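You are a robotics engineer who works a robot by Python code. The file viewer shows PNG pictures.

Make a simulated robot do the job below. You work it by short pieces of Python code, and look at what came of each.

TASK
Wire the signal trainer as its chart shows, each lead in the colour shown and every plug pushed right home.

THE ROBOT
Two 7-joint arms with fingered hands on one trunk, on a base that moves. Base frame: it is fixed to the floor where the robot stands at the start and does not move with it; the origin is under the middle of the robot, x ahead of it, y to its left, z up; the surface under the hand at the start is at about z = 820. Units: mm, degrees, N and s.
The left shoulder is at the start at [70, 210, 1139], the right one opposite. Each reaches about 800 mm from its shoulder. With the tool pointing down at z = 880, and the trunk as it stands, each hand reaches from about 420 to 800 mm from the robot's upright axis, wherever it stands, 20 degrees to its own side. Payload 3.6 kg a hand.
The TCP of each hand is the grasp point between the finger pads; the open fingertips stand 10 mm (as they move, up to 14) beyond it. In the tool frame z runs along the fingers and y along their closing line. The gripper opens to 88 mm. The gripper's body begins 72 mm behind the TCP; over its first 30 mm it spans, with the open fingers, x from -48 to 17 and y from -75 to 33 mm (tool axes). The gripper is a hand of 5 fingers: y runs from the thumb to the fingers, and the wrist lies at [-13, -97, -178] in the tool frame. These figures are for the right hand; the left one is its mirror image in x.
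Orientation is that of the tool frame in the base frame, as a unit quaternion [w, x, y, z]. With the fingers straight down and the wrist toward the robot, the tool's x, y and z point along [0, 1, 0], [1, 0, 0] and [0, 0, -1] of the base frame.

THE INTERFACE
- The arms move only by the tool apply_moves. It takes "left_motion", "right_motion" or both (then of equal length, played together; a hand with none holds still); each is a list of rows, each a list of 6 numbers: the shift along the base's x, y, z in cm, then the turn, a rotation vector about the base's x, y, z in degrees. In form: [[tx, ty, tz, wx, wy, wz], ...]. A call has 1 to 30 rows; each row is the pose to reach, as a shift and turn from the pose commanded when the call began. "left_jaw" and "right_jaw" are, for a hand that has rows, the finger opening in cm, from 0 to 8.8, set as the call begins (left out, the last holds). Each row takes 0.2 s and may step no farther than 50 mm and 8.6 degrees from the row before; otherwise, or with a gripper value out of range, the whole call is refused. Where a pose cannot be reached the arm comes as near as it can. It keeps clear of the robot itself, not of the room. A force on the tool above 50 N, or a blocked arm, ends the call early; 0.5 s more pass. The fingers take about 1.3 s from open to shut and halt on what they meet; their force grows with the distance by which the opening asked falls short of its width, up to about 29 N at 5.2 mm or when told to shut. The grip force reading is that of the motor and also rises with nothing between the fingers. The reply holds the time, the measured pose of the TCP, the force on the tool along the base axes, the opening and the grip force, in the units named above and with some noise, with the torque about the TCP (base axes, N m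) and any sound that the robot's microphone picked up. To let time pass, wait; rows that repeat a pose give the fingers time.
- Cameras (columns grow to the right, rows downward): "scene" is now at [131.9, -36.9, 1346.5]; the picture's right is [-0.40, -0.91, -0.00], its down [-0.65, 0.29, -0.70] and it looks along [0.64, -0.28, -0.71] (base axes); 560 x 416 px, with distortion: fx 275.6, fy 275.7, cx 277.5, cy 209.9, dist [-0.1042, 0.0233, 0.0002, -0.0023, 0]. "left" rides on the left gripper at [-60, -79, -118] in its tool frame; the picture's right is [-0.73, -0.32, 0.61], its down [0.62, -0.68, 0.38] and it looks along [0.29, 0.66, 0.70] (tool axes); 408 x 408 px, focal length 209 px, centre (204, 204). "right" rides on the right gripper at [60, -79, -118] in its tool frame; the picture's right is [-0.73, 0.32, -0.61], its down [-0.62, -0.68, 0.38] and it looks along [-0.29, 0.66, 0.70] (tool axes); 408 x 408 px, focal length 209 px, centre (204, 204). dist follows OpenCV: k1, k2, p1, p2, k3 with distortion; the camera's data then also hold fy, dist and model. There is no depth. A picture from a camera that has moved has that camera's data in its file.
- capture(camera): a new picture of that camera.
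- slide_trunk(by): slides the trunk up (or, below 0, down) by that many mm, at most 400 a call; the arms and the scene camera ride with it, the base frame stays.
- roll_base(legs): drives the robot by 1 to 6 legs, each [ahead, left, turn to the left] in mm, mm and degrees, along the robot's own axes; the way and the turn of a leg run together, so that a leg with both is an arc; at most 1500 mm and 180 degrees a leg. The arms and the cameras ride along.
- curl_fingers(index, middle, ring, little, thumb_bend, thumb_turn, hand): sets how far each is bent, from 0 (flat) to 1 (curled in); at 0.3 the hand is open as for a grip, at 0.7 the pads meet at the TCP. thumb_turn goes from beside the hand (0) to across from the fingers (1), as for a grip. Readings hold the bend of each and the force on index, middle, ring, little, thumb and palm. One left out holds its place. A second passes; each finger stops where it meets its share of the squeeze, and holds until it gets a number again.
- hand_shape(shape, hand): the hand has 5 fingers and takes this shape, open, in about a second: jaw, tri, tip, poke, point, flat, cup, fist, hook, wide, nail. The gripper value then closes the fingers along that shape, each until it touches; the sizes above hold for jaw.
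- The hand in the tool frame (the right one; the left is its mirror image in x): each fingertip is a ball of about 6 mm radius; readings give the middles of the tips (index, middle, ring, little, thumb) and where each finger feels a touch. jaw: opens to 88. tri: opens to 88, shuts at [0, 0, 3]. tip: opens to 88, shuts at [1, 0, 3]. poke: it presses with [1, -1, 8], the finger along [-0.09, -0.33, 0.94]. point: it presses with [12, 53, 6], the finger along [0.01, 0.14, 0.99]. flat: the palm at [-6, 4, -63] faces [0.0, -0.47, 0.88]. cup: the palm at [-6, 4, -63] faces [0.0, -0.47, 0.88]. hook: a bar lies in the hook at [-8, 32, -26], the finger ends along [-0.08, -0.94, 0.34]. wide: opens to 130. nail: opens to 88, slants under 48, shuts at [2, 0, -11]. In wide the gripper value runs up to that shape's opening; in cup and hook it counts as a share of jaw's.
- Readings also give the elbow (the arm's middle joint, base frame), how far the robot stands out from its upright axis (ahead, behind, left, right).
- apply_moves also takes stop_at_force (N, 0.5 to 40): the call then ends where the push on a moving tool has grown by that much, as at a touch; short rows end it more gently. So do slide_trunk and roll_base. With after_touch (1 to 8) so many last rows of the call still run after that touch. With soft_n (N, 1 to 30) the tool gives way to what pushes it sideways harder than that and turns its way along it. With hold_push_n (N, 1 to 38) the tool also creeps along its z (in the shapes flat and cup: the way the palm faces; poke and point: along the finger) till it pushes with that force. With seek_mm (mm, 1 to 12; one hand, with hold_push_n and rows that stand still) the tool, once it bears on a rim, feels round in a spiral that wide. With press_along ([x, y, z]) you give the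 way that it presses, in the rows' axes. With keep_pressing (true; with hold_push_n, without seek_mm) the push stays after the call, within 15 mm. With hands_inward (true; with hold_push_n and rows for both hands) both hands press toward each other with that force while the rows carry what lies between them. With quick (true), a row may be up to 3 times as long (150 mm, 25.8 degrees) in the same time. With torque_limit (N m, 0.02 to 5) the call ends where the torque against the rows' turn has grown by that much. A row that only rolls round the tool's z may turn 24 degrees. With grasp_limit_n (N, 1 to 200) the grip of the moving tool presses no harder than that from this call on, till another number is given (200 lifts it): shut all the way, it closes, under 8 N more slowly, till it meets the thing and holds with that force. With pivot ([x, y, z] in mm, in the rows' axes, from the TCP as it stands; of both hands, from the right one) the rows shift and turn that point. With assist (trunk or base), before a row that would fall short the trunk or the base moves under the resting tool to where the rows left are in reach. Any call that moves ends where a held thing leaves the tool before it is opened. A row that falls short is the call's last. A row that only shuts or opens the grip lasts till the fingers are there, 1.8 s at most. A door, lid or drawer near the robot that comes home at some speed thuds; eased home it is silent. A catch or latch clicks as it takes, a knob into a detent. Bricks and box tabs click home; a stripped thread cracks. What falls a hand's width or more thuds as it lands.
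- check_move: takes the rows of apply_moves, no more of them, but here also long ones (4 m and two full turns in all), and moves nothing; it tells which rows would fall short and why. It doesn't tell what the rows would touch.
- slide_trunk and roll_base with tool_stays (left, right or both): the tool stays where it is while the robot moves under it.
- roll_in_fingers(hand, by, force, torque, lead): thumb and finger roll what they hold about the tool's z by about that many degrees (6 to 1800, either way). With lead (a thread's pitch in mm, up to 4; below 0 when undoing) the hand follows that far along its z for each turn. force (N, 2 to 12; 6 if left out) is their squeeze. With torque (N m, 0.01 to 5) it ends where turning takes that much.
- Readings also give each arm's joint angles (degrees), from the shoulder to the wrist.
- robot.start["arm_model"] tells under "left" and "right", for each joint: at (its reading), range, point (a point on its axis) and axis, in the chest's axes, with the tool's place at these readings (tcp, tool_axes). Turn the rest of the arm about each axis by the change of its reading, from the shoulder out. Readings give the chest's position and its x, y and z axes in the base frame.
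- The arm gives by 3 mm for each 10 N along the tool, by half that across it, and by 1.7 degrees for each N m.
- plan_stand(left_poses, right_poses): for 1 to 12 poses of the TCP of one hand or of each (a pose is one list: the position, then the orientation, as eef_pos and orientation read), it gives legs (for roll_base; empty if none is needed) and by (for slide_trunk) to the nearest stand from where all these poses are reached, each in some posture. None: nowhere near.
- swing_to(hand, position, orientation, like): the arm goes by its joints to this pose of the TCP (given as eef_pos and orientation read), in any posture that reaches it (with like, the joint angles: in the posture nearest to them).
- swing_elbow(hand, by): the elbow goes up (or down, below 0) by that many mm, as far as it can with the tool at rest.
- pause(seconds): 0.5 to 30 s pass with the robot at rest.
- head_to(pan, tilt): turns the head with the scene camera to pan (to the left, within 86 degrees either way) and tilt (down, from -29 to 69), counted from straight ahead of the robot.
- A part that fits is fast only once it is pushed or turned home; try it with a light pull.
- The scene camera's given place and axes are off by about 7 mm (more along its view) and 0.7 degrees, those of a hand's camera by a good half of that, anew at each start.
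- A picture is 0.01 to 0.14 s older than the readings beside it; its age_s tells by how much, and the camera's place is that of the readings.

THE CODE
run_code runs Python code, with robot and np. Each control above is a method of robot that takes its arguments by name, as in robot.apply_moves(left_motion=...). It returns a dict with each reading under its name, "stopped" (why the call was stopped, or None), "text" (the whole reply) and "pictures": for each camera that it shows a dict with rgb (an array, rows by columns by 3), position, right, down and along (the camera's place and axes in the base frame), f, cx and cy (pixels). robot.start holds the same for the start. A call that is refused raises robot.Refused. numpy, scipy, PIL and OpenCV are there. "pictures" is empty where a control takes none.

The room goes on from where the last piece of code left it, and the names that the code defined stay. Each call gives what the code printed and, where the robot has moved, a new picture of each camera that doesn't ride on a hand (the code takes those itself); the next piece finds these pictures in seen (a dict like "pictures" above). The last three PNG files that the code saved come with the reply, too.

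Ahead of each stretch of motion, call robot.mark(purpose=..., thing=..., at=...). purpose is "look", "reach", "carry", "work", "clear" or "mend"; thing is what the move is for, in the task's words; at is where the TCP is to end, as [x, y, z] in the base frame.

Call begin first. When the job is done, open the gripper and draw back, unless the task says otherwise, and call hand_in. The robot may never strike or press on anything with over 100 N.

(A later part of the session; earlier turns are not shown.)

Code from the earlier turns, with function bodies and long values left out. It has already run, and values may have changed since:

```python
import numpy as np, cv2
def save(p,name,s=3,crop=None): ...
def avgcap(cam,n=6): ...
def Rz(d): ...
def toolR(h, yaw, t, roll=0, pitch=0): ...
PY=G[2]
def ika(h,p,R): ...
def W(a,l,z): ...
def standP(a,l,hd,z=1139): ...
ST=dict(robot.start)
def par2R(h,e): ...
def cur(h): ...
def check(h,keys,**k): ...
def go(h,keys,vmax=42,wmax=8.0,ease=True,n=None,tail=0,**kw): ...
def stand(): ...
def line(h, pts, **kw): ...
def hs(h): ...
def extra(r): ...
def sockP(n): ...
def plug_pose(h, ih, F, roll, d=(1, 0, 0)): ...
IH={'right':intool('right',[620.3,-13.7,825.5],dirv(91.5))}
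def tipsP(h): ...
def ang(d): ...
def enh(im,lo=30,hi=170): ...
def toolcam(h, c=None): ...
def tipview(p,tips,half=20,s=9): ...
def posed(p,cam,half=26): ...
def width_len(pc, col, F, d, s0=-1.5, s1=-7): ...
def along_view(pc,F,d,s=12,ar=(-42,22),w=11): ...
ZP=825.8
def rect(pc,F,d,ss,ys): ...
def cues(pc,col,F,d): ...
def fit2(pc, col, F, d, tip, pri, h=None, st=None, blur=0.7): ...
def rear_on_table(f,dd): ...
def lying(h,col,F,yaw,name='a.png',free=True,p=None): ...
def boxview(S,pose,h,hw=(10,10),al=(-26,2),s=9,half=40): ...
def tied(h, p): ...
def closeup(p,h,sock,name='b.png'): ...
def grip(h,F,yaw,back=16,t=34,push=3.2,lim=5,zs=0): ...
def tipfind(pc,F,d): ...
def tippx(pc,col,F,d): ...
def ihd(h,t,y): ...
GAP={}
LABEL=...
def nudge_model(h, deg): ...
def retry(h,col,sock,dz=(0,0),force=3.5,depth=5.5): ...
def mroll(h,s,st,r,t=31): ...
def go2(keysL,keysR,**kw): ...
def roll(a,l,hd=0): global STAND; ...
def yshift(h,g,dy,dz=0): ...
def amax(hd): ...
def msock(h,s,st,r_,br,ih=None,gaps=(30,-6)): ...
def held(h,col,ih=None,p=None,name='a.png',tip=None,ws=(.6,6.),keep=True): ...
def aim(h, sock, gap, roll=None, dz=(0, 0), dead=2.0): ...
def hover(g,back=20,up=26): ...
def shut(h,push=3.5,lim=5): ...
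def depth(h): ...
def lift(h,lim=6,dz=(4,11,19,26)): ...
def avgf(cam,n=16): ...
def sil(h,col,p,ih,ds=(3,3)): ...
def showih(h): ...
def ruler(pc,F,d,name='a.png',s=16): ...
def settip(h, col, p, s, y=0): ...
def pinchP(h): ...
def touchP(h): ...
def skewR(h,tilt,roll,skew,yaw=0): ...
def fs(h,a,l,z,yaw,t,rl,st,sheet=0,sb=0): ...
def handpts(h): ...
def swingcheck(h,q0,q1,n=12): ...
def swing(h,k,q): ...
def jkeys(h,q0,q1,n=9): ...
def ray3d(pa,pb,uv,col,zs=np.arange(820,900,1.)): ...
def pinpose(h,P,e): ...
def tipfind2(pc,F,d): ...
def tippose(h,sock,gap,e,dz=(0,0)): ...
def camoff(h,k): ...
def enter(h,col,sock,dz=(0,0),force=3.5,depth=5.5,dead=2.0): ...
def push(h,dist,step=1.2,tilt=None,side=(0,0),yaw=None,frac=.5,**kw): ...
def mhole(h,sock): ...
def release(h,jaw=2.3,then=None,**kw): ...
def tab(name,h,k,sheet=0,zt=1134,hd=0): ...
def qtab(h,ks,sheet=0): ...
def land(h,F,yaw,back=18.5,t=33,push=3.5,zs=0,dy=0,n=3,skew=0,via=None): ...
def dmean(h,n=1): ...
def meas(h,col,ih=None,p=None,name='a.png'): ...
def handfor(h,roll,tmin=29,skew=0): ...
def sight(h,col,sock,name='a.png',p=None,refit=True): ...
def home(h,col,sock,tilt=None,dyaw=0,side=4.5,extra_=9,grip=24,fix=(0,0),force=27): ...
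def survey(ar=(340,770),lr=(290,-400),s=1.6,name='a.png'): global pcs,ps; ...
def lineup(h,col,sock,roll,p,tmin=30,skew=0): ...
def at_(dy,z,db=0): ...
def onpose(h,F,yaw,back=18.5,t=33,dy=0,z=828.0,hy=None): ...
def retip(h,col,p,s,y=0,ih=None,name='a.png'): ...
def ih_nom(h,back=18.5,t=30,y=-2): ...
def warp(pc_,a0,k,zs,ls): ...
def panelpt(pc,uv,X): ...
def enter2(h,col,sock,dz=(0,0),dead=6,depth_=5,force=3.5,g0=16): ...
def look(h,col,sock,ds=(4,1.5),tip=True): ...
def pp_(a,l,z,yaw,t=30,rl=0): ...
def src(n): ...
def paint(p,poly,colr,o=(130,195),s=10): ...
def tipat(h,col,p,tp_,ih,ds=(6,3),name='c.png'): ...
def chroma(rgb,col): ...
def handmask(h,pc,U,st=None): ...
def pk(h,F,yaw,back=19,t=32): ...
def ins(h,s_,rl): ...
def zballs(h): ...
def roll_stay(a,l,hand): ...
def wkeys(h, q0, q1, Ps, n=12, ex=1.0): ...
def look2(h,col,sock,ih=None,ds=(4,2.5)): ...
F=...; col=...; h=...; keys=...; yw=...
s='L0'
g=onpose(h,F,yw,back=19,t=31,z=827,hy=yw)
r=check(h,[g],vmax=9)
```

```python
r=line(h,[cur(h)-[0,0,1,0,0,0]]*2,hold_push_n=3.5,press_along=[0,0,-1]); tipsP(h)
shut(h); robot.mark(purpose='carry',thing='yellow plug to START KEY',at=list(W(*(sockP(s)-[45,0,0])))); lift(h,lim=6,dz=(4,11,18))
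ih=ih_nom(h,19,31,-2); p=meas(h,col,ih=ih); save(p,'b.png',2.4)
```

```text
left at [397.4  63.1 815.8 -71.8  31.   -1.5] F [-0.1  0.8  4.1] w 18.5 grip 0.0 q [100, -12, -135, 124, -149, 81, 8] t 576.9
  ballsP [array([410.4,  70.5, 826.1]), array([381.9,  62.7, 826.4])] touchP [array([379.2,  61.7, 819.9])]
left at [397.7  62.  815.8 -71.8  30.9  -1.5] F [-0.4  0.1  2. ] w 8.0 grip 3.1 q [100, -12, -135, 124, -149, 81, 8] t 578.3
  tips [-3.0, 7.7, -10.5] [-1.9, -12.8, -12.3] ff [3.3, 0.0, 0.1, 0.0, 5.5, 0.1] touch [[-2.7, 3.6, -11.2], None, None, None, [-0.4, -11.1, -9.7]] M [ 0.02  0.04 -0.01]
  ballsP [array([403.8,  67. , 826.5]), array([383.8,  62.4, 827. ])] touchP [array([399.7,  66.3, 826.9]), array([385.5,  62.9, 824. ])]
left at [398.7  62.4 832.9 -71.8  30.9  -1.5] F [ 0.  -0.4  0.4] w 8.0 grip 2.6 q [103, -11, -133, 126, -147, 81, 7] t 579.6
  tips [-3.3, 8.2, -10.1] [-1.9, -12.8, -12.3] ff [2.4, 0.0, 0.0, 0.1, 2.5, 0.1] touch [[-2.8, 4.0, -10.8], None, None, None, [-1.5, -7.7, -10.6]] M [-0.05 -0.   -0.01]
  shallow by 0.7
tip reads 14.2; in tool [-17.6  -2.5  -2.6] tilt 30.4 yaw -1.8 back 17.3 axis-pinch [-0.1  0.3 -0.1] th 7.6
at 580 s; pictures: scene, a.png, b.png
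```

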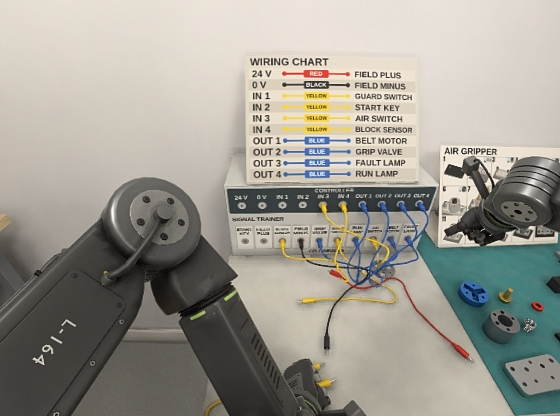

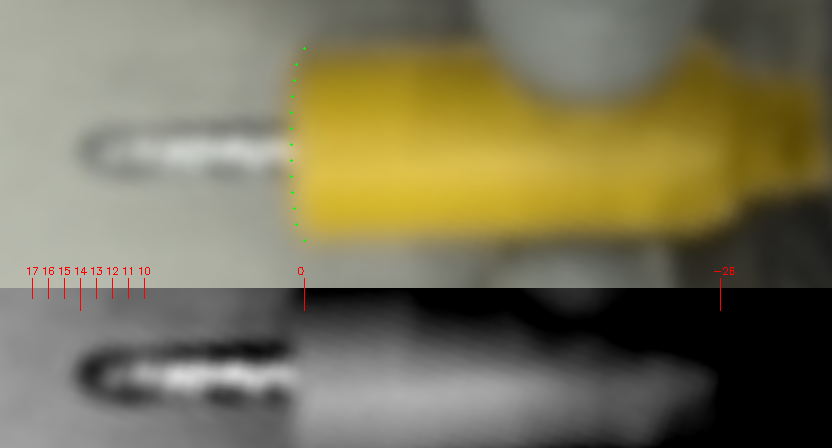

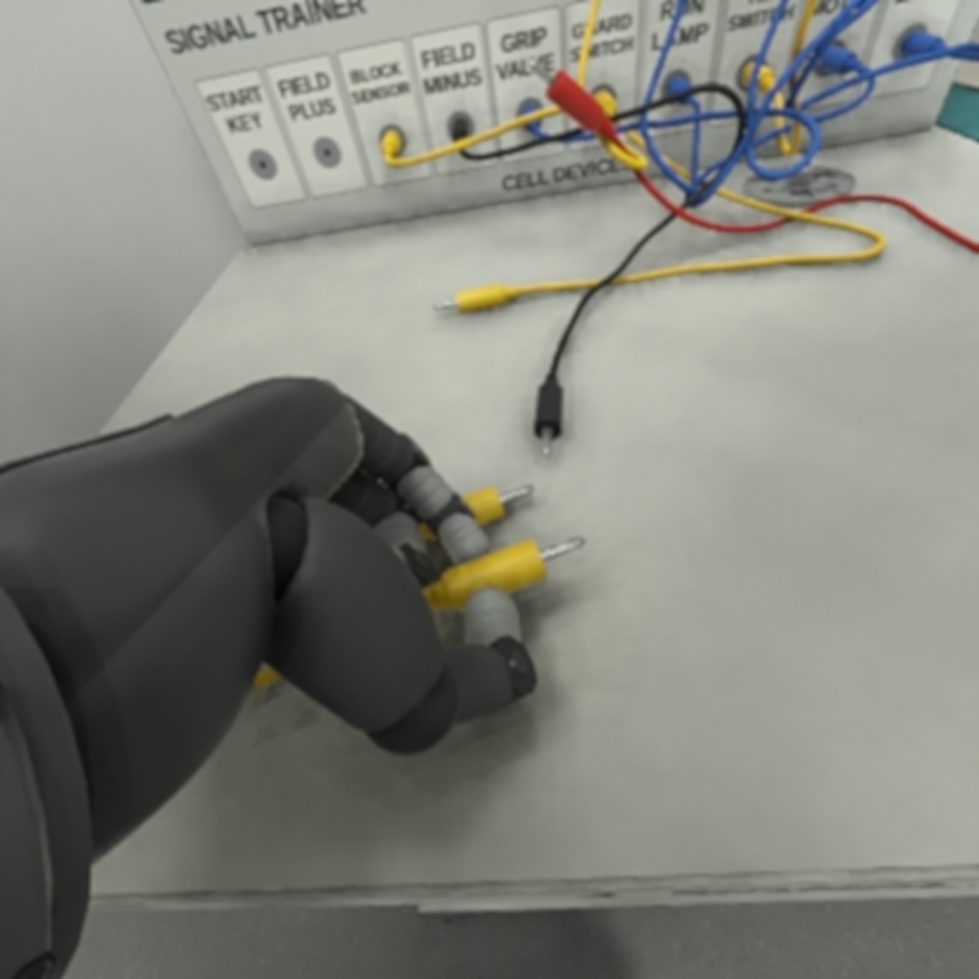

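```python
ih=IH[h]; pre0=plug_pose(h,ih,sockP(s)-[42,0,-2],24); print(pre0.round(1))
keys=[[425,66,868,-68,31,2],[505,100,892,-50,31,8],[590,165,895,-22,31,17],[648,pre0[1]-3,880,0,30.5,23],pre0]
qtab(h,keys); r=check(h,keys,vmax=34)
if 'every row' in r['text']:
    r=go(h,keys,jaw=0,grasp_limit_n=20,vmax=34); hs(h); extra(r); print(depth(h))
    p=look2(h,col,s,ih); save(p,'b.png',2.4)
```

```text
[697.6 220.9 864.9   2.   29.7  23.9]
[425  66 868 -68  31   2] 11 [ 114.  -10. -132.  126. -138.   70.    8.]
[505 100 892 -50  31   8] 17 [ 116.    0. -130.  116. -124.   64.    3.]
[590 165 895 -22  31  17] 17 [ 112.    8. -130.  102. -109.   64.    3.]
[648. 218. 880.   0.  30.  23.] 16 [ 107.   11. -130.   87. -101.   65.    6.]
[698. 221. 865.   2.  30.  24.] 17 [ 101.    7. -130.   70.  -96.   62.   -5.]
14 rows: every row is in reach
left fingertips at the last pose, as now bent (base frame): [[731.0, 38.0, 871.0], [706.0, 45.0, 898.0], [691.0, 45.0, 898.0], [680.0, 48.0, 898.0], [725.0, 20.0, 881.0]]
left at [696.4 221.1 865.3   2.   29.6  23.7] F [0.6 0.1 0.2] w 4.7 grip 9.4 q [96, 11, -121, 71, -104, 68, -5] t 583.0
  tips [-3.5, 6.7, -10.4] [-3.2, -11.1, -11.8] ff [11.3, 0.0, 0.1, 0.2, 11.3, 0.1] touch [[-2.8, 4.4, -11.0], None, None, None, [-2.7, -7.3, -11.4]] M [ 0.02 -0.02  0.  ]
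0.2
in tool [-18.2  -1.7  -2.2] tilt 30.0 yaw 0.6 back 17.3 axis-pinch [0.1 0.3 0.2] th 8.8
sockets ['L0', 'L1'] off [-0.3  0.   2.2] dir [ 2.4 -0.6]
   tip-socket [-28.2   1.6  -0.3]  face-socket [-42.2   1.   -0.1] camera off panel 62
pinch-axis [-59.5   0.1   0.4] depth 0.2
at 583 s; pictures: scene, a.png, c.png, b.png
```

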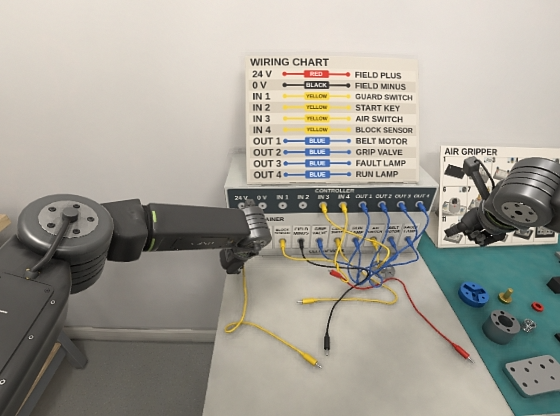

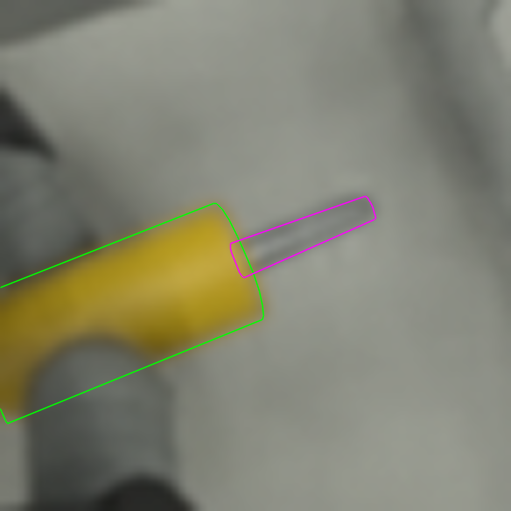

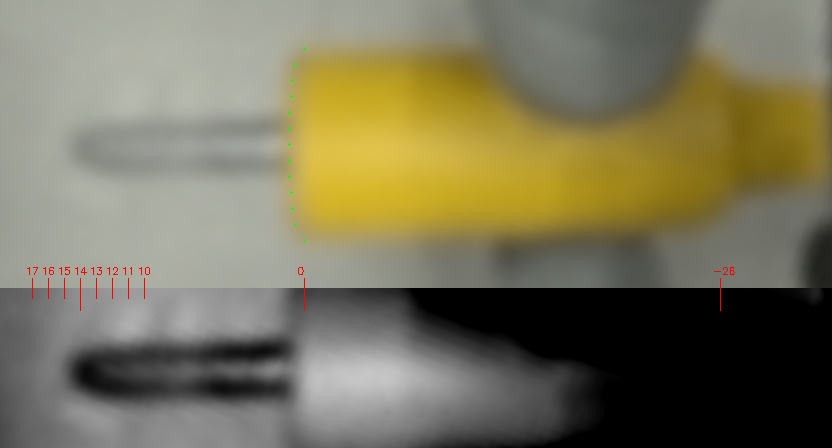

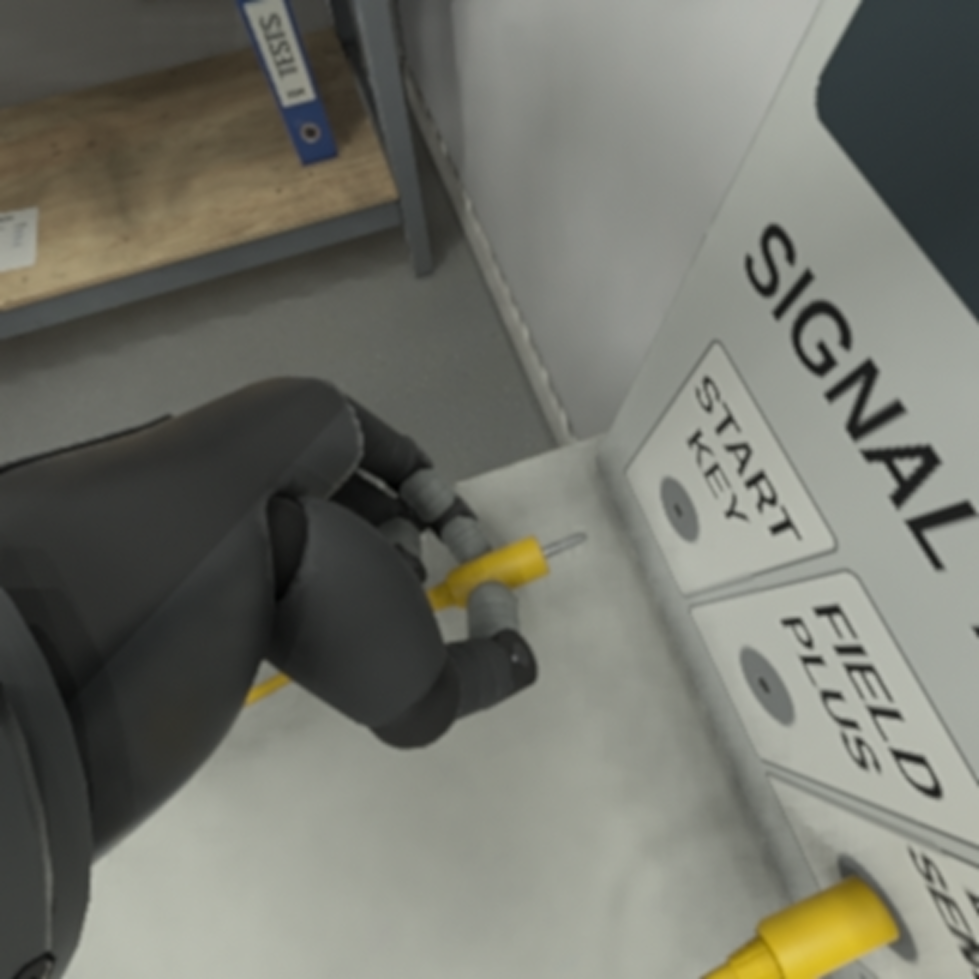

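```python
settip(h,col,p,14.5,.2)
e=handfor(h,24,30,0); k=tippose(h,s,20,e); print(k.round(1),ang(par2R(h,e)@IH[h][1]),'camera off %.0f'%camoff(h,tippose(h,s,10,e)))
r=go(h,[k],vmax=9); hs(h); p=look2(h,col,s,ds=(4,1.5))
```

```text
in tool [-18.7  -2.   -2.7] tilt 27.5 yaw -0.4 back 17.5 axis-pinch [0.1 0.3 0.3] th 6.3
[718.4 220.2 864.    0.4  30.   24. ] [1.1 2.4] camera off 32
left at [718.8 220.1 864.    0.4  30.1  24.2] F [-0.6  0.2  0. ] w 4.7 grip 8.6 q [94, 9, -120, 64, -103, 67, -11] t 584.4
  tips [-3.5, 6.7, -10.4] [-2.9, -11.5, -11.9] ff [8.6, 0.0, 0.0, 0.1, 8.6, 0.1] touch [[-2.4, 2.8, -10.6], None, None, None, [-3.1, -8.0, -10.8]] M [-0.01  0.05  0.  ]
in tool [-18.7  -2.1  -2.7] tilt 27.6 yaw -0.1 back 17.6 axis-pinch [0.1 0.3 0.3] th 6.4
sockets ['L0', 'L1'] off [0.1 0.3 2.5] dir [1.3 2.4]
   tip-socket [-6.  -0.4 -0.3]  face-socket [-20.   -0.7  -0.9] camera off panel 41
pinch-axis [-37.6  -1.3  -1.3] depth 0.6
at 585 s; pictures: scene, a.png, c.png, b.png
```

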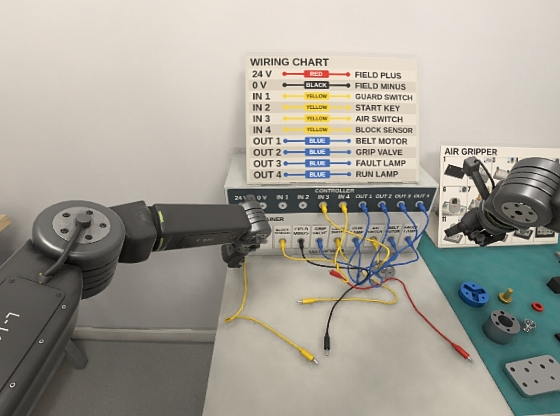

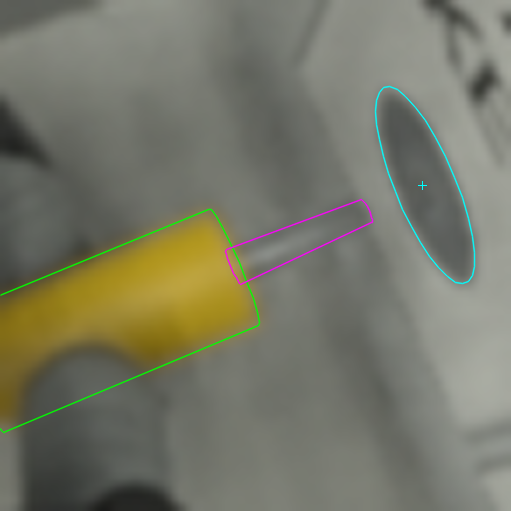

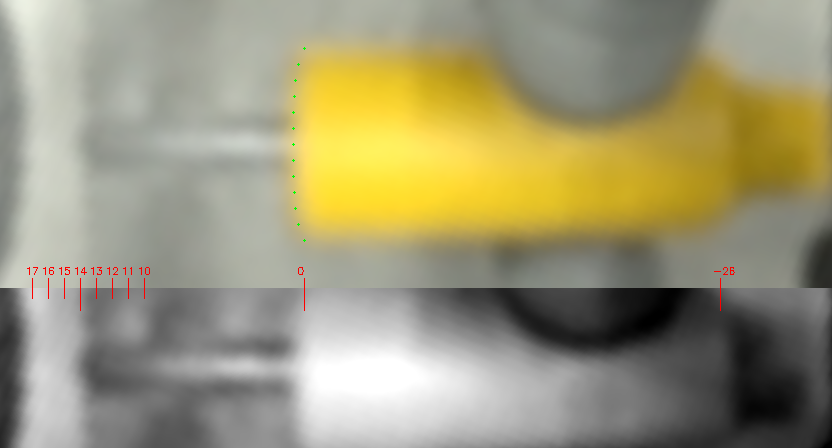

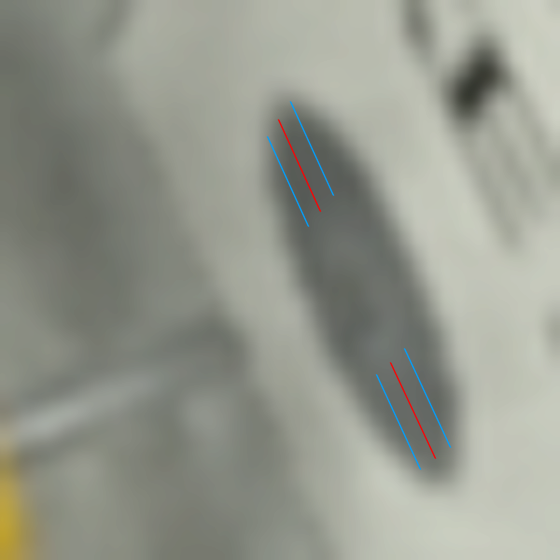

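```python
robot.mark(purpose='work',thing='yellow plug into '+LABEL[s],at=list(W(*aim(h,s,0)[:3])))
p=enter2(h,col,s,(0,0),dead=4,g0=16.5)
if GAP[h][0]>-11.6 and abs(GAP[h][1])<2 and abs(GAP[h][2])<2.2:
    ok=home(h,col,s,tilt=32,dyaw=1,fix=(.6,.8)); print(ok)
```

```text
left at [728.7 220.4 863.9   0.4  30.1  24.2] F [-1.7  0.1  0. ] w 5.0 grip 9.1 q [93, 8, -119, 59, -103, 66, -14] t 586.9
  tips [-3.5, 6.7, -10.4] [-1.9, -11.9, -12.7] ff [9.1, 0.0, 0.1, 0.1, 8.7, 0.0] touch [[-2.3, 4.8, -9.6], None, None, None, [-1.2, -7.9, -11.1]] M [-0.02  0.    0.01]
in tool [-18.1  -2.7  -2.9] tilt 27.7 yaw -1.2 back 17.6 axis-pinch [0.2 0.3 0.4] th 5.7
sockets ['L1'] off [0.1 0.3 2.5] dir [0.3 2.7]
   tip-socket [ 3.2 -1.  -0.3]  face-socket [-10.8  -1.   -1. ] camera off panel 31
pinch-axis [-28.4  -1.2  -1.2] depth 1.5
left at [744.1 219.  866.8   1.7  31.6  24.3] F [-17.5   4.3  -4.9] w 5.8 grip 24.2 q [92, 4, -119, 52, -102, 66, -15] t 589.5
  tips [-2.9, 8.4, -9.7] [-0.2, -8.6, -12.6] ff [25.7, 0.0, 0.0, 0.1, 20.0, 0.1] touch [[-3.2, 6.6, -9.8], None, None, None, [-2.1, -5.4, -11.6]] M [-0.03 -0.11  0.15]
  > heard: snap
M at hole [34. 11. 26.]
moved in hand [ 3.3  2.6 -0.7] 5.6 deg sockets ['L1'] off [0.1 0.3 2.5] dir [-0.1 -1. ]
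   tip-socket [15.1 -0.2 -0. ]  face-socket [ 1.1 -0.2  0.2] camera off panel 19
pinch-axis [-14.1  -0.8  -0.3] -0.2
True
at 590 s; pictures: scene, a.png, b.png
```

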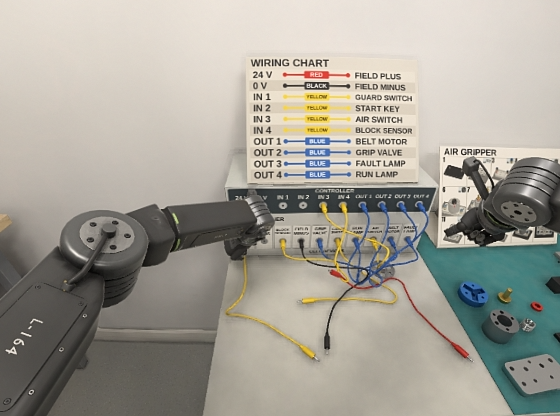

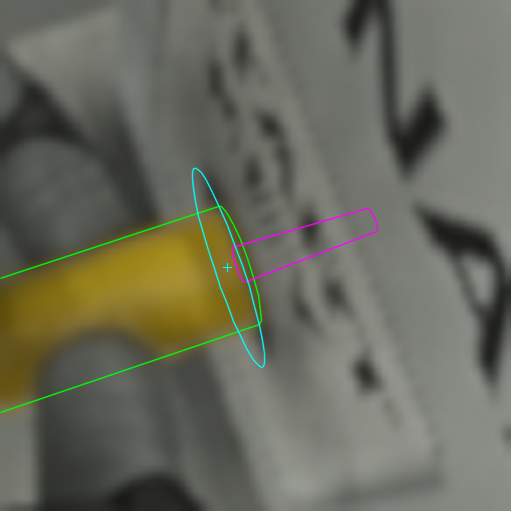

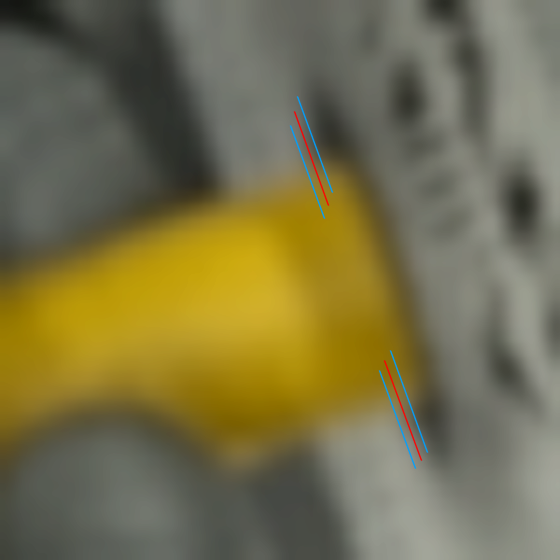

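```python
h='left'
for a_ in (64,40):
    for l_ in (-150,-100,-50,0):
        st=standP(a_,l_,0,1137)
        P_=pk(h,[436,-246],-153,t=31)
        o=[fs(h,*kk,st,0) for kk in P_]
        print(a_,l_,[round(x[0]) for x in o],o[0][1].round(),[round(fs(h,*kk,st,0)[0]) for kk in ([430,-235,950,-125,45,0],[400,-230,1070,-105,65,0],[400,-200,1180,-95,75,0],[450,-60,1150,-85,70,0])])
```

```text
64 -150 [8, 5] [ 102.    7. -139.   97. -156.  -13.  -72.] [20, 0, -5, -4]
64 -100 [7, 7] [ 100.   -0. -137.   91. -157.  -12.  -66.] [25, 6, 0, -5]
64 -50 [8, 9] [ 100.  -10. -139.   83. -149.  -14.  -67.] [32, 13, 6, -3]
64 0 [5, 6] [  67.   -3.  -93.   73.  -89.   39. -167.] [31, 20, 14, 0]
40 -150 [5, 5] [ 103.    5. -142.   91. -151.  -18.  -75.] [25, 5, -1, 0]
40 -100 [7, 7] [ 101.   -3. -140.   85. -152.  -18.  -69.] [30, 10, 4, 0]
40 -50 [8, 6] [  99.  -10. -139.   77. -156.  -18.  -60.] [37, 17, 10, 1]
40 0 [3, 5] [  97.  -20. -141.   66. -155.  -22.  -54.] [31, 21, 17, 5]
at 590 s; pictures: none, as the robot has not moved
```

```python
def fs6(h,a,l,z,yaw,t,rl,st,sheet=0,s6=1):
    c=np.array([st[0],st[1],st[3]]); Rc=Rz(st[2]); o=ika(h,Rc.T@(W(a,l,z)-c),Rc.T@toolR(h,PY+yaw,t,rl))
    if o is None: return -99,np.zeros(7)
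    Q,mg,E=o; mg=mg.copy(); sg=1 if h=='left' else -1
    mg[(E[:,1]*sg<150)&(E[:,0]<230)]=-50; mg[(E[:,2]+st[3]<930)&(E[:,0]>230)]=-50
    tau=Q[:,4]+Q[:,6]; ex=-115+sg*(yaw-(st[2]-PY))+360*sheet
    mg[abs(tau-ex)>150]=-60; mg[Q[:,1]>90]=-60; mg[Q[:,5]*s6<0]=-70
    i=mg.argmax(); return mg[i],Q[i]
for hd in (0,-12):
  for a_ in ((64,40) if hd==0 else (40,)):
    for l_ in (-100,-50,-20,10,40):
        st=standP(a_,l_,hd,1137)
        P_=pk(h,[436,-246],-153,t=31)
        o=[fs6(h,*kk,st,0,1) for kk in P_]
        print(hd,a_,l_,[round(x[0]) for x in o],o[0][1].round(),[round(fs6(h,*kk,st,0,1)[0]) for kk in ([430,-235,950,-125,45,0],[410,-230,1070,-105,60,0],[410,-200,1180,-95,65,0],[480,-60,1150,-85,55,0])])
```

```text
0 64 -100 [5, 5] [  65.   16.  -91.   91.  -91.   41. -167.] [25, 8, 5, 5]
0 64 -50 [7, 6] [  66.    7.  -92.   83.  -91.   40. -165.] [32, 15, 11, 7]
0 64 -20 [6, 6] [  68.    1.  -94.   77.  -89.   38. -166.] [34, 18, 15, 9]
0 64 10 [5, 5] [  66.   -5.  -92.   70.  -89.   40. -167.] [29, 17, 20, 12]
0 64 40 [2, 3] [  65.  -11.  -90.   62.  -89.   41. -170.] [23, 17, 26, 15]
0 40 -100 [-1, -1] [  63.   14.  -86.   85.  -89.   45. -173.] [30, 12, 9, 9]
0 40 -50 [0, 0] [  62.    5.  -84.   77.  -91.   46. -172.] [37, 19, 15, 11]
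0 40 -20 [-1, 0] [  64.   -1.  -87.   71.  -90.   44. -173.] [34, 21, 19, 13]
0 40 10 [-3, -1] [  63.   -7.  -85.   63.  -90.   45. -175.] [29, 20, 24, 16]
0 40 40 [-6, -4] [  62.  -14.  -83.   55.  -91.   46. -178.] [23, 19, 28, 19]
-12 40 -100 [9, 8] [  68.   31.  -94.   98.  -90.   34. -163.] [19, 3, 0, 1]
-12 40 -50 [12, 11] [  70.   22.  -96.   91.  -91.   33. -160.] [26, 9, 6, 2]
-12 40 -20 [13, 11] [  70.   16.  -94.   85.  -91.   34. -159.] [30, 14, 10, 4]
-12 40 10 [12, 11] [  69.   11.  -93.   79.  -91.   36. -160.] [34, 16, 15, 6]
-12 40 40 [10, 10] [  68.    5.  -91.   72.  -91.   37. -162.] [33, 15, 20, 10]
at 590 s; pictures: none, as the robot has not moved
```

```python
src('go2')
kl=[[650,212,930,-8,31,20],[540,190,1000,-55,33,8]]; kr=[[545,-335,1035,25,30,12]]
qtab('left',kl,0); qtab('right',kr,1); check('left',[cur('left')+[-24,-8,30,0,0,0]]+kl); check('right',kr)
st=standP(64,-30,0,1137); print(fs6('left',*(np.array(kl[-1])+[20,-184,0,0,0,0]),st,0,1))
```

```text
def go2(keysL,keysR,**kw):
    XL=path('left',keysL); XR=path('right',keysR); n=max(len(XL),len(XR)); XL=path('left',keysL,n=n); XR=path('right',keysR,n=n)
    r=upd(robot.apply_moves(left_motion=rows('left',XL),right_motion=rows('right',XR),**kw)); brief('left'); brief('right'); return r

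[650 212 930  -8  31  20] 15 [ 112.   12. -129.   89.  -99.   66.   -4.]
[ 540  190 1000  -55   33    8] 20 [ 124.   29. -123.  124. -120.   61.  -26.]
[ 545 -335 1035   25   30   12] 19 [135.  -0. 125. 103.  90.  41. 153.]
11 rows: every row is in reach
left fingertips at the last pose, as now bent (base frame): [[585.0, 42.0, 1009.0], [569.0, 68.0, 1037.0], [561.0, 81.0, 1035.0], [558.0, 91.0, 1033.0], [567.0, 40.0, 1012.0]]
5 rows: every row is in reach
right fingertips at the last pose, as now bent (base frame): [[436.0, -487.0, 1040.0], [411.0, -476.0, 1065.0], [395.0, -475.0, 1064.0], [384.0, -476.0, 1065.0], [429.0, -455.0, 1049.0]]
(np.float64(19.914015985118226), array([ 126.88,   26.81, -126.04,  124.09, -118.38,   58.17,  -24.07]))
at 590 s; pictures: scene
```

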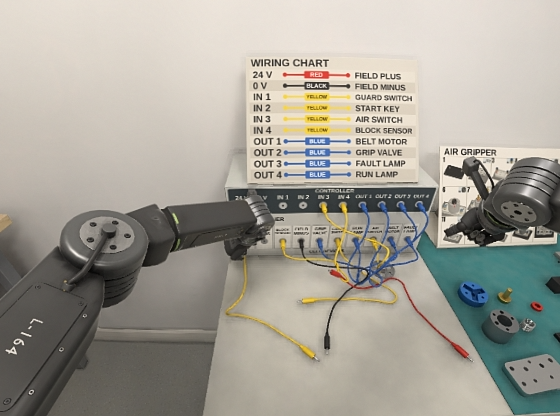

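```python
h='left'; col='red'
r=release(h,jaw=2.1)
F,yw=np.array([436,-246.,ZP]),-153; g,hv=pk(h,F,yw,back=19,t=31)
robot.mark(purpose='reach',thing='red lead, free plug',at=list(W(*g[:3])))
r=go2(kl,kr); extra(r)
r=roll(64,-30)
survey(ar=(360,720),lr=(290,-330),s=1.8,name='a.png')
m,q1=fs6(h,*(hv+[0,0,10,0,0,0]),stand(),0,1); print(m,q1.round()); swingcheck(h,ST['left_joint angles'],q1,n=9)
check(h,[[500,-130,950,-110,32,3],hv])
```

```text
left at [740.6 219.8 864.6   1.5  31.8  24.3] F [-1.4 -0.2 -0.1] w 5.9 grip 10.9 q [92, 5, -119, 54, -103, 66, -14] t 590.9
left at [717.  232.9 893.5   1.4  31.9  24.1] F [ 0.1 -0.3  0.9] w 22.4 grip 0.0 q [98, 12, -119, 69, -104, 69, -8] t 594.0
left at [ 540.8  189.7 1000.7  -54.9   33.1    7.9] F [ 0.3 -1.4 -0.6] w 22.4 grip 0.2 q [124, 30, -123, 126, -120, 62, -25] t 597.4
right at [ 544.4 -333.8 1035.    25.2   30.1   12.2] F [-0.2  0.3 -0.2] w 21.3 grip 0.1 q [136, 89, -125, 104, 71, -72, 95] t 597.4
base [  65.2  -29.5 1137.1] -0.5
left at [ 559.1    7.8 1001.8  -54.9   33.1    7.9] F [-0.2  0.7 -0.4] w 22.4 grip 0.0 q [124, 30, -123, 126, -120, 62, -25] t 599.7
right at [ 562.8 -515.8 1036.1   25.2   30.1   12.2] F [ 0.   0.3 -0.2] w 21.3 grip 0.0 q [136, 89, -125, 105, 71, -72, 95] t 599.7
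8.211935774516576 [  70.    5.  -86.   82.  -90.   46. -164.]
0.00 [ 558.   10. 1001.] [-55.  33.   8.] min z 992 (0) max a 605
0.12 [551. -22. 975.] [-67.  26.   9.] min z 966 (0) max a 607
0.25 [540. -55. 952.] [-80.  21.  11.] min z 942 (0) max a 602
0.38 [526. -87. 932.] [-93.  19.  14.] min z 923 (0) max a 590
0.50 [ 512. -118.  915.] [-107.   20.   16.] min z 906 (0) max a 582
0.62 [ 499. -149.  902.] [-121.   22.   15.] min z 893 (0) max a 581
0.75 [ 486. -178.  890.] [-133.   26.   13.] min z 881 (0) max a 576
0.88 [ 476. -205.  880.] [-144.   29.    7.] min z 871 (0) max a 569
1.00 [ 468. -231.  870.] [-153.   31.    0.] min z 861 (0) max a 561
14 rows: every row is in reach
left fingertips at the last pose, as now bent (base frame): [[396.0, -366.0, 869.0], [415.0, -342.0, 888.0], [429.0, -336.0, 888.0], [440.0, -333.0, 887.0], [389.0, -332.0, 869.0]]
at 600 s; pictures: scene, a.png
```

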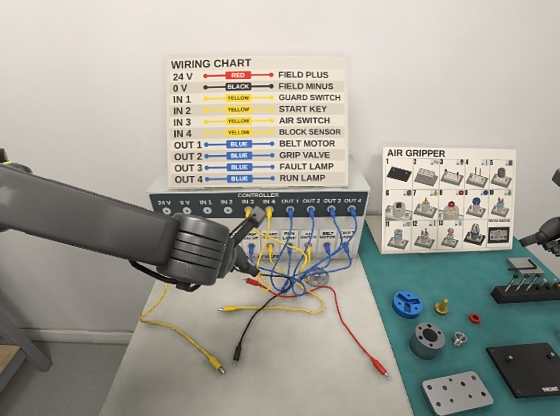

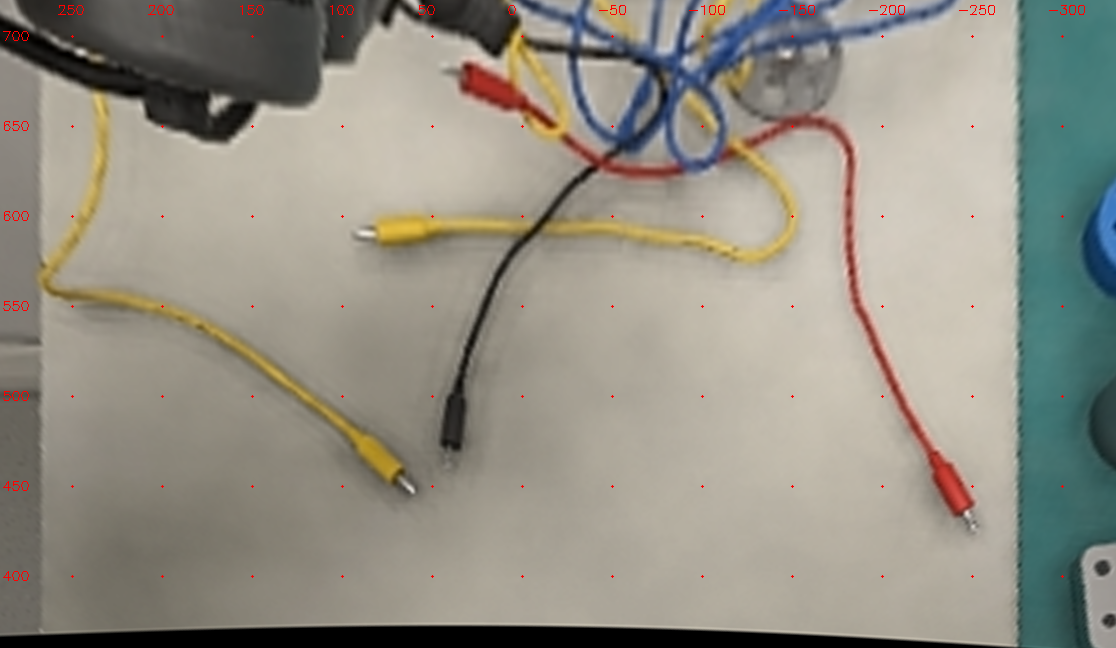

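```python
F,yw=np.array([437,-245.,ZP]),-151; g,hv=pk(h,F,yw,back=19,t=31)
keys=[[505,-130,945,-108,31,3],hv]
r=check(h,keys+[g,g+[0,0,20,0,0,0]])
if 'every row' in r['text']:
    r=go(h,keys); p=avgcap(h,5); save(p,'b.png',2.4); F,yw=lying(h,col,F,yw,p=p,free=False)
```

```text
16 rows: every row is in reach
left fingertips at the last pose, as now bent (base frame): [[378.0, -369.0, 847.0], [396.0, -344.0, 866.0], [410.0, -338.0, 866.0], [421.0, -334.0, 865.0], [370.0, -335.0, 847.0]]
left at [ 468.8 -229.7  859.2 -151.    31.2    0.1] F [ 0.  -0.9 -0.2] w 22.4 grip 0.0 q [109, -12, -141, 84, -137, -17, -69] t 603.1
flat fit [ 435.1 -247.2  825.8] [-149.7   -0. ] 0.131 -0.62
at 603 s; pictures: scene, b.png, a.png
```

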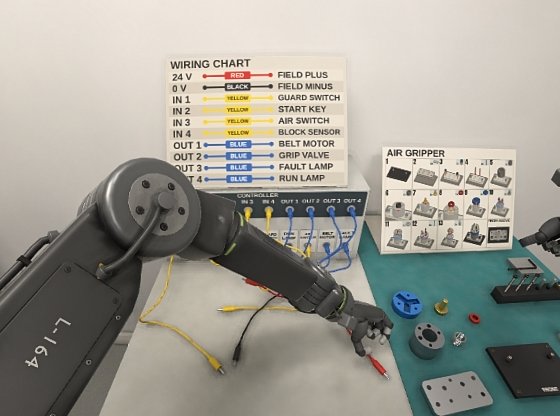

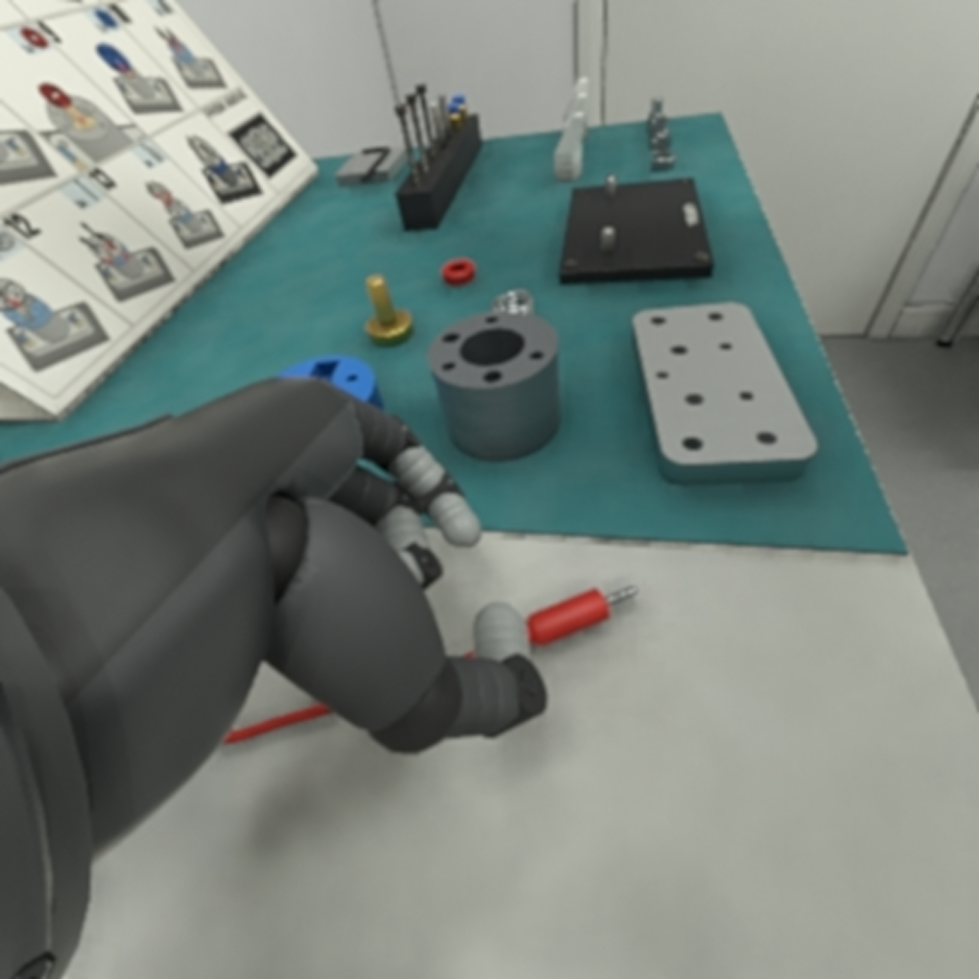

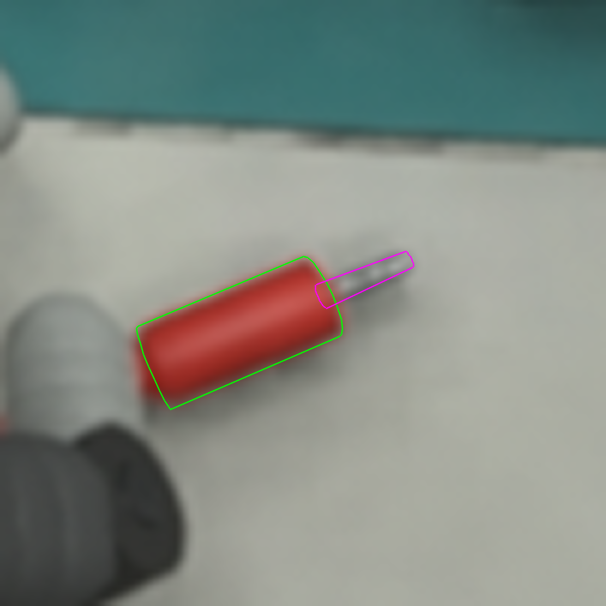

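```python
_ch2=chroma
def chroma(rgb,col):
    if col=='red':
        f=rgb.astype(np.float32); return np.clip(((f[...,0]-f[...,1])/(f[...,0]+f[...,1]+16)-.02)/.41,0,1)
    return _ch2(rgb,col)
F,yw=lying(h,col,F,yw,p=p,free=False,name=None)
s='L1'
zb=land(h,F,yw,back=19,t=32,skew=0); print(zb)
if zb<829.3:
    shut(h); robot.mark(purpose='carry',thing='red plug to FIELD PLUS',at=list(W(*(sockP(s)-[45,0,0])))); lift(h,lim=6,dz=(4,11,18))
    ih=ih_nom(h,19,32,-2); p=meas(h,col,ih=ih); save(p,'b.png',2.4)
else:
    p=avgcap(h,5); save(p,'b.png',2.4)
```

```text
flat fit [ 435.1 -247.3  825.8] [-149.7   -0. ] 0.098 -0.39
left at [ 450.1 -242.5  817.3 -150.    32.     1.3] F [0.1 0.2 0.8] w 22.4 grip 0.1 q [100, -12, -138, 82, -150, -11, -61] t 604.9
left at [ 449.9 -243.7  816.4 -150.    32.     1.1] F [-0.7 -1.5  7.5] w 21.9 grip 0.1 q [99, -12, -138, 81, -150, -11, -61] t 605.9
  tips [-1.5, 17.4, -11.6] [-2.6, -16.7, -10.2] ff [6.1, 0.0, 0.0, 0.0, 1.3, 0.0] touch [[1.8, 17.1, -5.8], None, None, None, [0.2, -15.2, -5.4]] M [-0.01 -0.08 -0.05]
  ballsP [array([ 462.9, -256.5,  826.7]), array([ 444.5, -227.8,  826.8])] touchP [array([ 462.5, -256.3,  820. ]), array([ 445. , -229.1,  821.2])]
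826.7573448260683
left at [ 449.8 -243.5  816.3 -149.8   32.1    1.2] F [ 0.9 -0.1  1.2] w 7.7 grip 3.8 q [99, -12, -138, 82, -150, -11, -61] t 607.3
  tips [-2.8, 8.4, -10.0] [-2.2, -12.1, -12.3] ff [5.0, 0.0, 0.0, 0.1, 3.5, 0.0] touch [[-1.3, 5.6, -8.6], None, None, None, [-2.2, -7.6, -11.9]] M [ 0.01 -0.01 -0.02]
  ballsP [array([ 456.6, -249.5,  826.1]), array([ 447.9, -230.9,  828.1])] touchP [array([ 455.7, -246.7,  824.2]), array([ 449.9, -234.9,  827.7])]
left at [ 448.6 -242.5  833.2 -149.8   32.1    1.2] F [-0.4 -0.3 -0.2] w 7.3 grip 3.0 q [102, -11, -136, 84, -156, -11, -55] t 608.4
  tips [-2.8, 8.4, -10.0] [-1.7, -13.0, -12.0] ff [2.8, 0.0, 0.1, 0.0, 2.8, 0.0] touch [[-3.1, 3.6, -9.9], None, None, None, [-2.5, -7.8, -11.5]] M [-0.01  0.02  0.02]
  shallow by -0.0
tip reads 13.4; in tool [-14.8  -1.9  -2.1] tilt 35.0 yaw 0.5 back 15.4 axis-pinch [0.  0.3 0.1] th 11.7
at 608 s; pictures: scene, a.png, b.png
```

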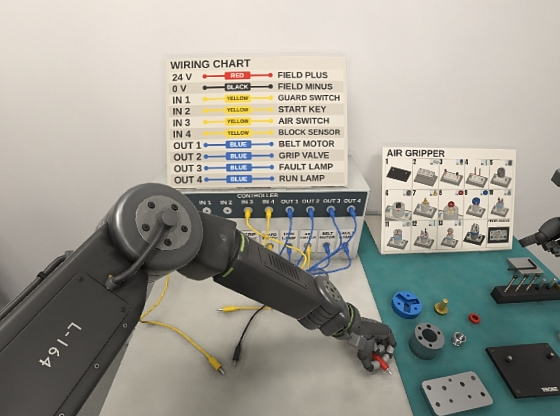

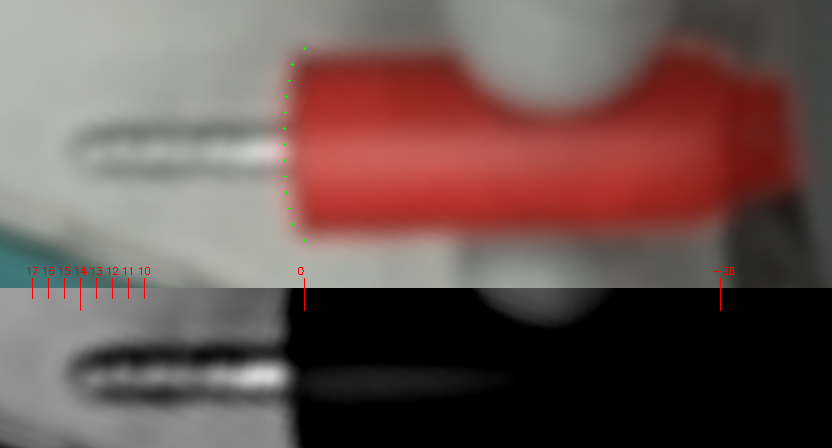

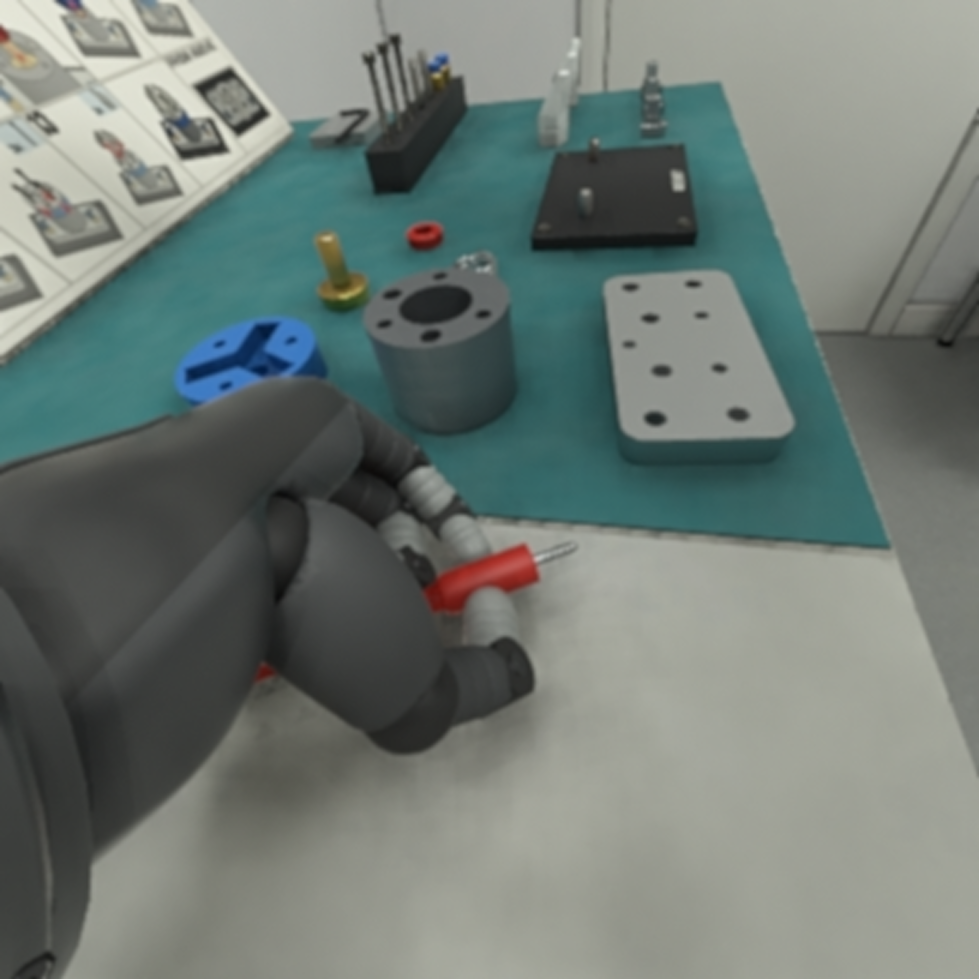

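```python
pc,F_,d_=sil(h,col,p,ih_nom(h,15.5,32,-1),ds=(3,2)); showih(h); ih=IH[h]
k1=[[440,-238,880,-143,38,1],[420,-235,960,-128,50,0]]
k2=[[400,-228,1070,-110,66,0],[390,-215,1180,-100,76,0]]
for k in k1+k2:
    print(np.round(k),[ (round(m),q.round().tolist()) for m,q in (fs6(h,*k,stand(),0,1),fs6(h,*k,stand(),0,-1))])
r=check(h,k1+k2,vmax=32)
```

```text
in tool [-15.2  -2.3  -2.7] tilt 32.2 yaw -0.9 back 15.4 axis-pinch [0.1 0.3 0.1] th 8.7
[ 440 -238  880 -143   38    1] [(32, [72.0, 9.0, -91.0, 93.0, -99.0, 37.0, -139.0]), (14, [107.0, -6.0, -133.0, 93.0, -129.0, -8.0, -72.0])]
[ 420 -235  960 -128   50    0] [(34, [62.0, 14.0, -75.0, 110.0, -122.0, 47.0, -108.0]), (17, [117.0, 0.0, -130.0, 110.0, -37.0, -15.0, -145.0])]
[ 400 -228 1070 -110   66    0] [(16, [53.0, 9.0, -61.0, 128.0, -144.0, 63.0, -77.0]), (16, [126.0, 8.0, -121.0, 128.0, -6.0, -34.0, -154.0])]
[ 390 -215 1180 -100   76    0] [(10, [73.0, 10.0, -61.0, 134.0, -148.0, 71.0, -46.0]), (10, [131.0, 17.0, -106.0, 134.0, 16.0, -43.0, -160.0])]
13 rows: every row is in reach
left fingertips at the last pose, as now bent (base frame): [[329.0, -308.0, 1185.0], [335.0, -270.0, 1183.0], [337.0, -261.0, 1172.0], [340.0, -254.0, 1165.0], [311.0, -297.0, 1185.0]]
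at 608 s; pictures: scene
```

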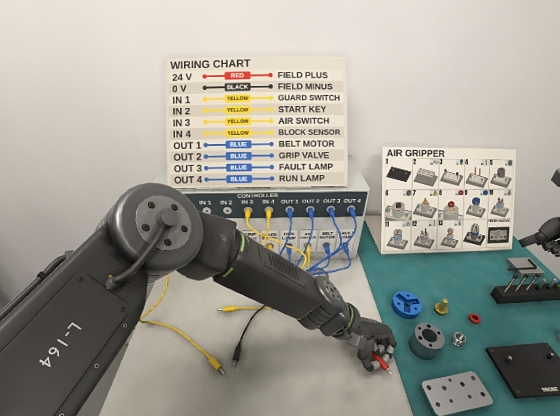

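```python
r=go(h,k1+[[410,-231,1010,-119,58,0]],jaw=0,grasp_limit_n=22,vmax=32); extra(r)
r=go(h,k2[:1]+[[394,-220,1130,-104,72,0]],vmax=20,stop_at_force=4,ease=False); extra(r); hs(h)
p=avgcap(h,4); save(p,'b.png',2.4); ps=avgcap('scene',4); save(ps,'c.png',2); pr=avgcap('right',4); save(pr,'a.png',2.4)
```

```text
left at [ 410.8 -230.6 1008.7 -119.1   57.5    0.1] F [-0.4  0.4 -0.1] w 5.3 grip 9.9 q [92, 17, -100, 120, -146, 29, -50] t 610.5
left at [ 392.2 -221.1 1130.8 -103.8   72.2    0.1] F [ 0.2  1.1 -1.5] w 5.8 grip 10.2 q [89, 18, -80, 132, -151, 54, -31] t 616.0
  tips [-2.7, 6.6, -10.0] [-1.0, -10.8, -11.9] ff [9.7, 0.1, 0.0, 0.0, 8.8, 0.0] touch [[-1.2, 4.8, -9.4], None, None, None, [-2.1, -7.9, -10.2]] M [ 0.01  0.02 -0.02]
at 617 s; pictures: scene, b.png, c.png, a.png
```

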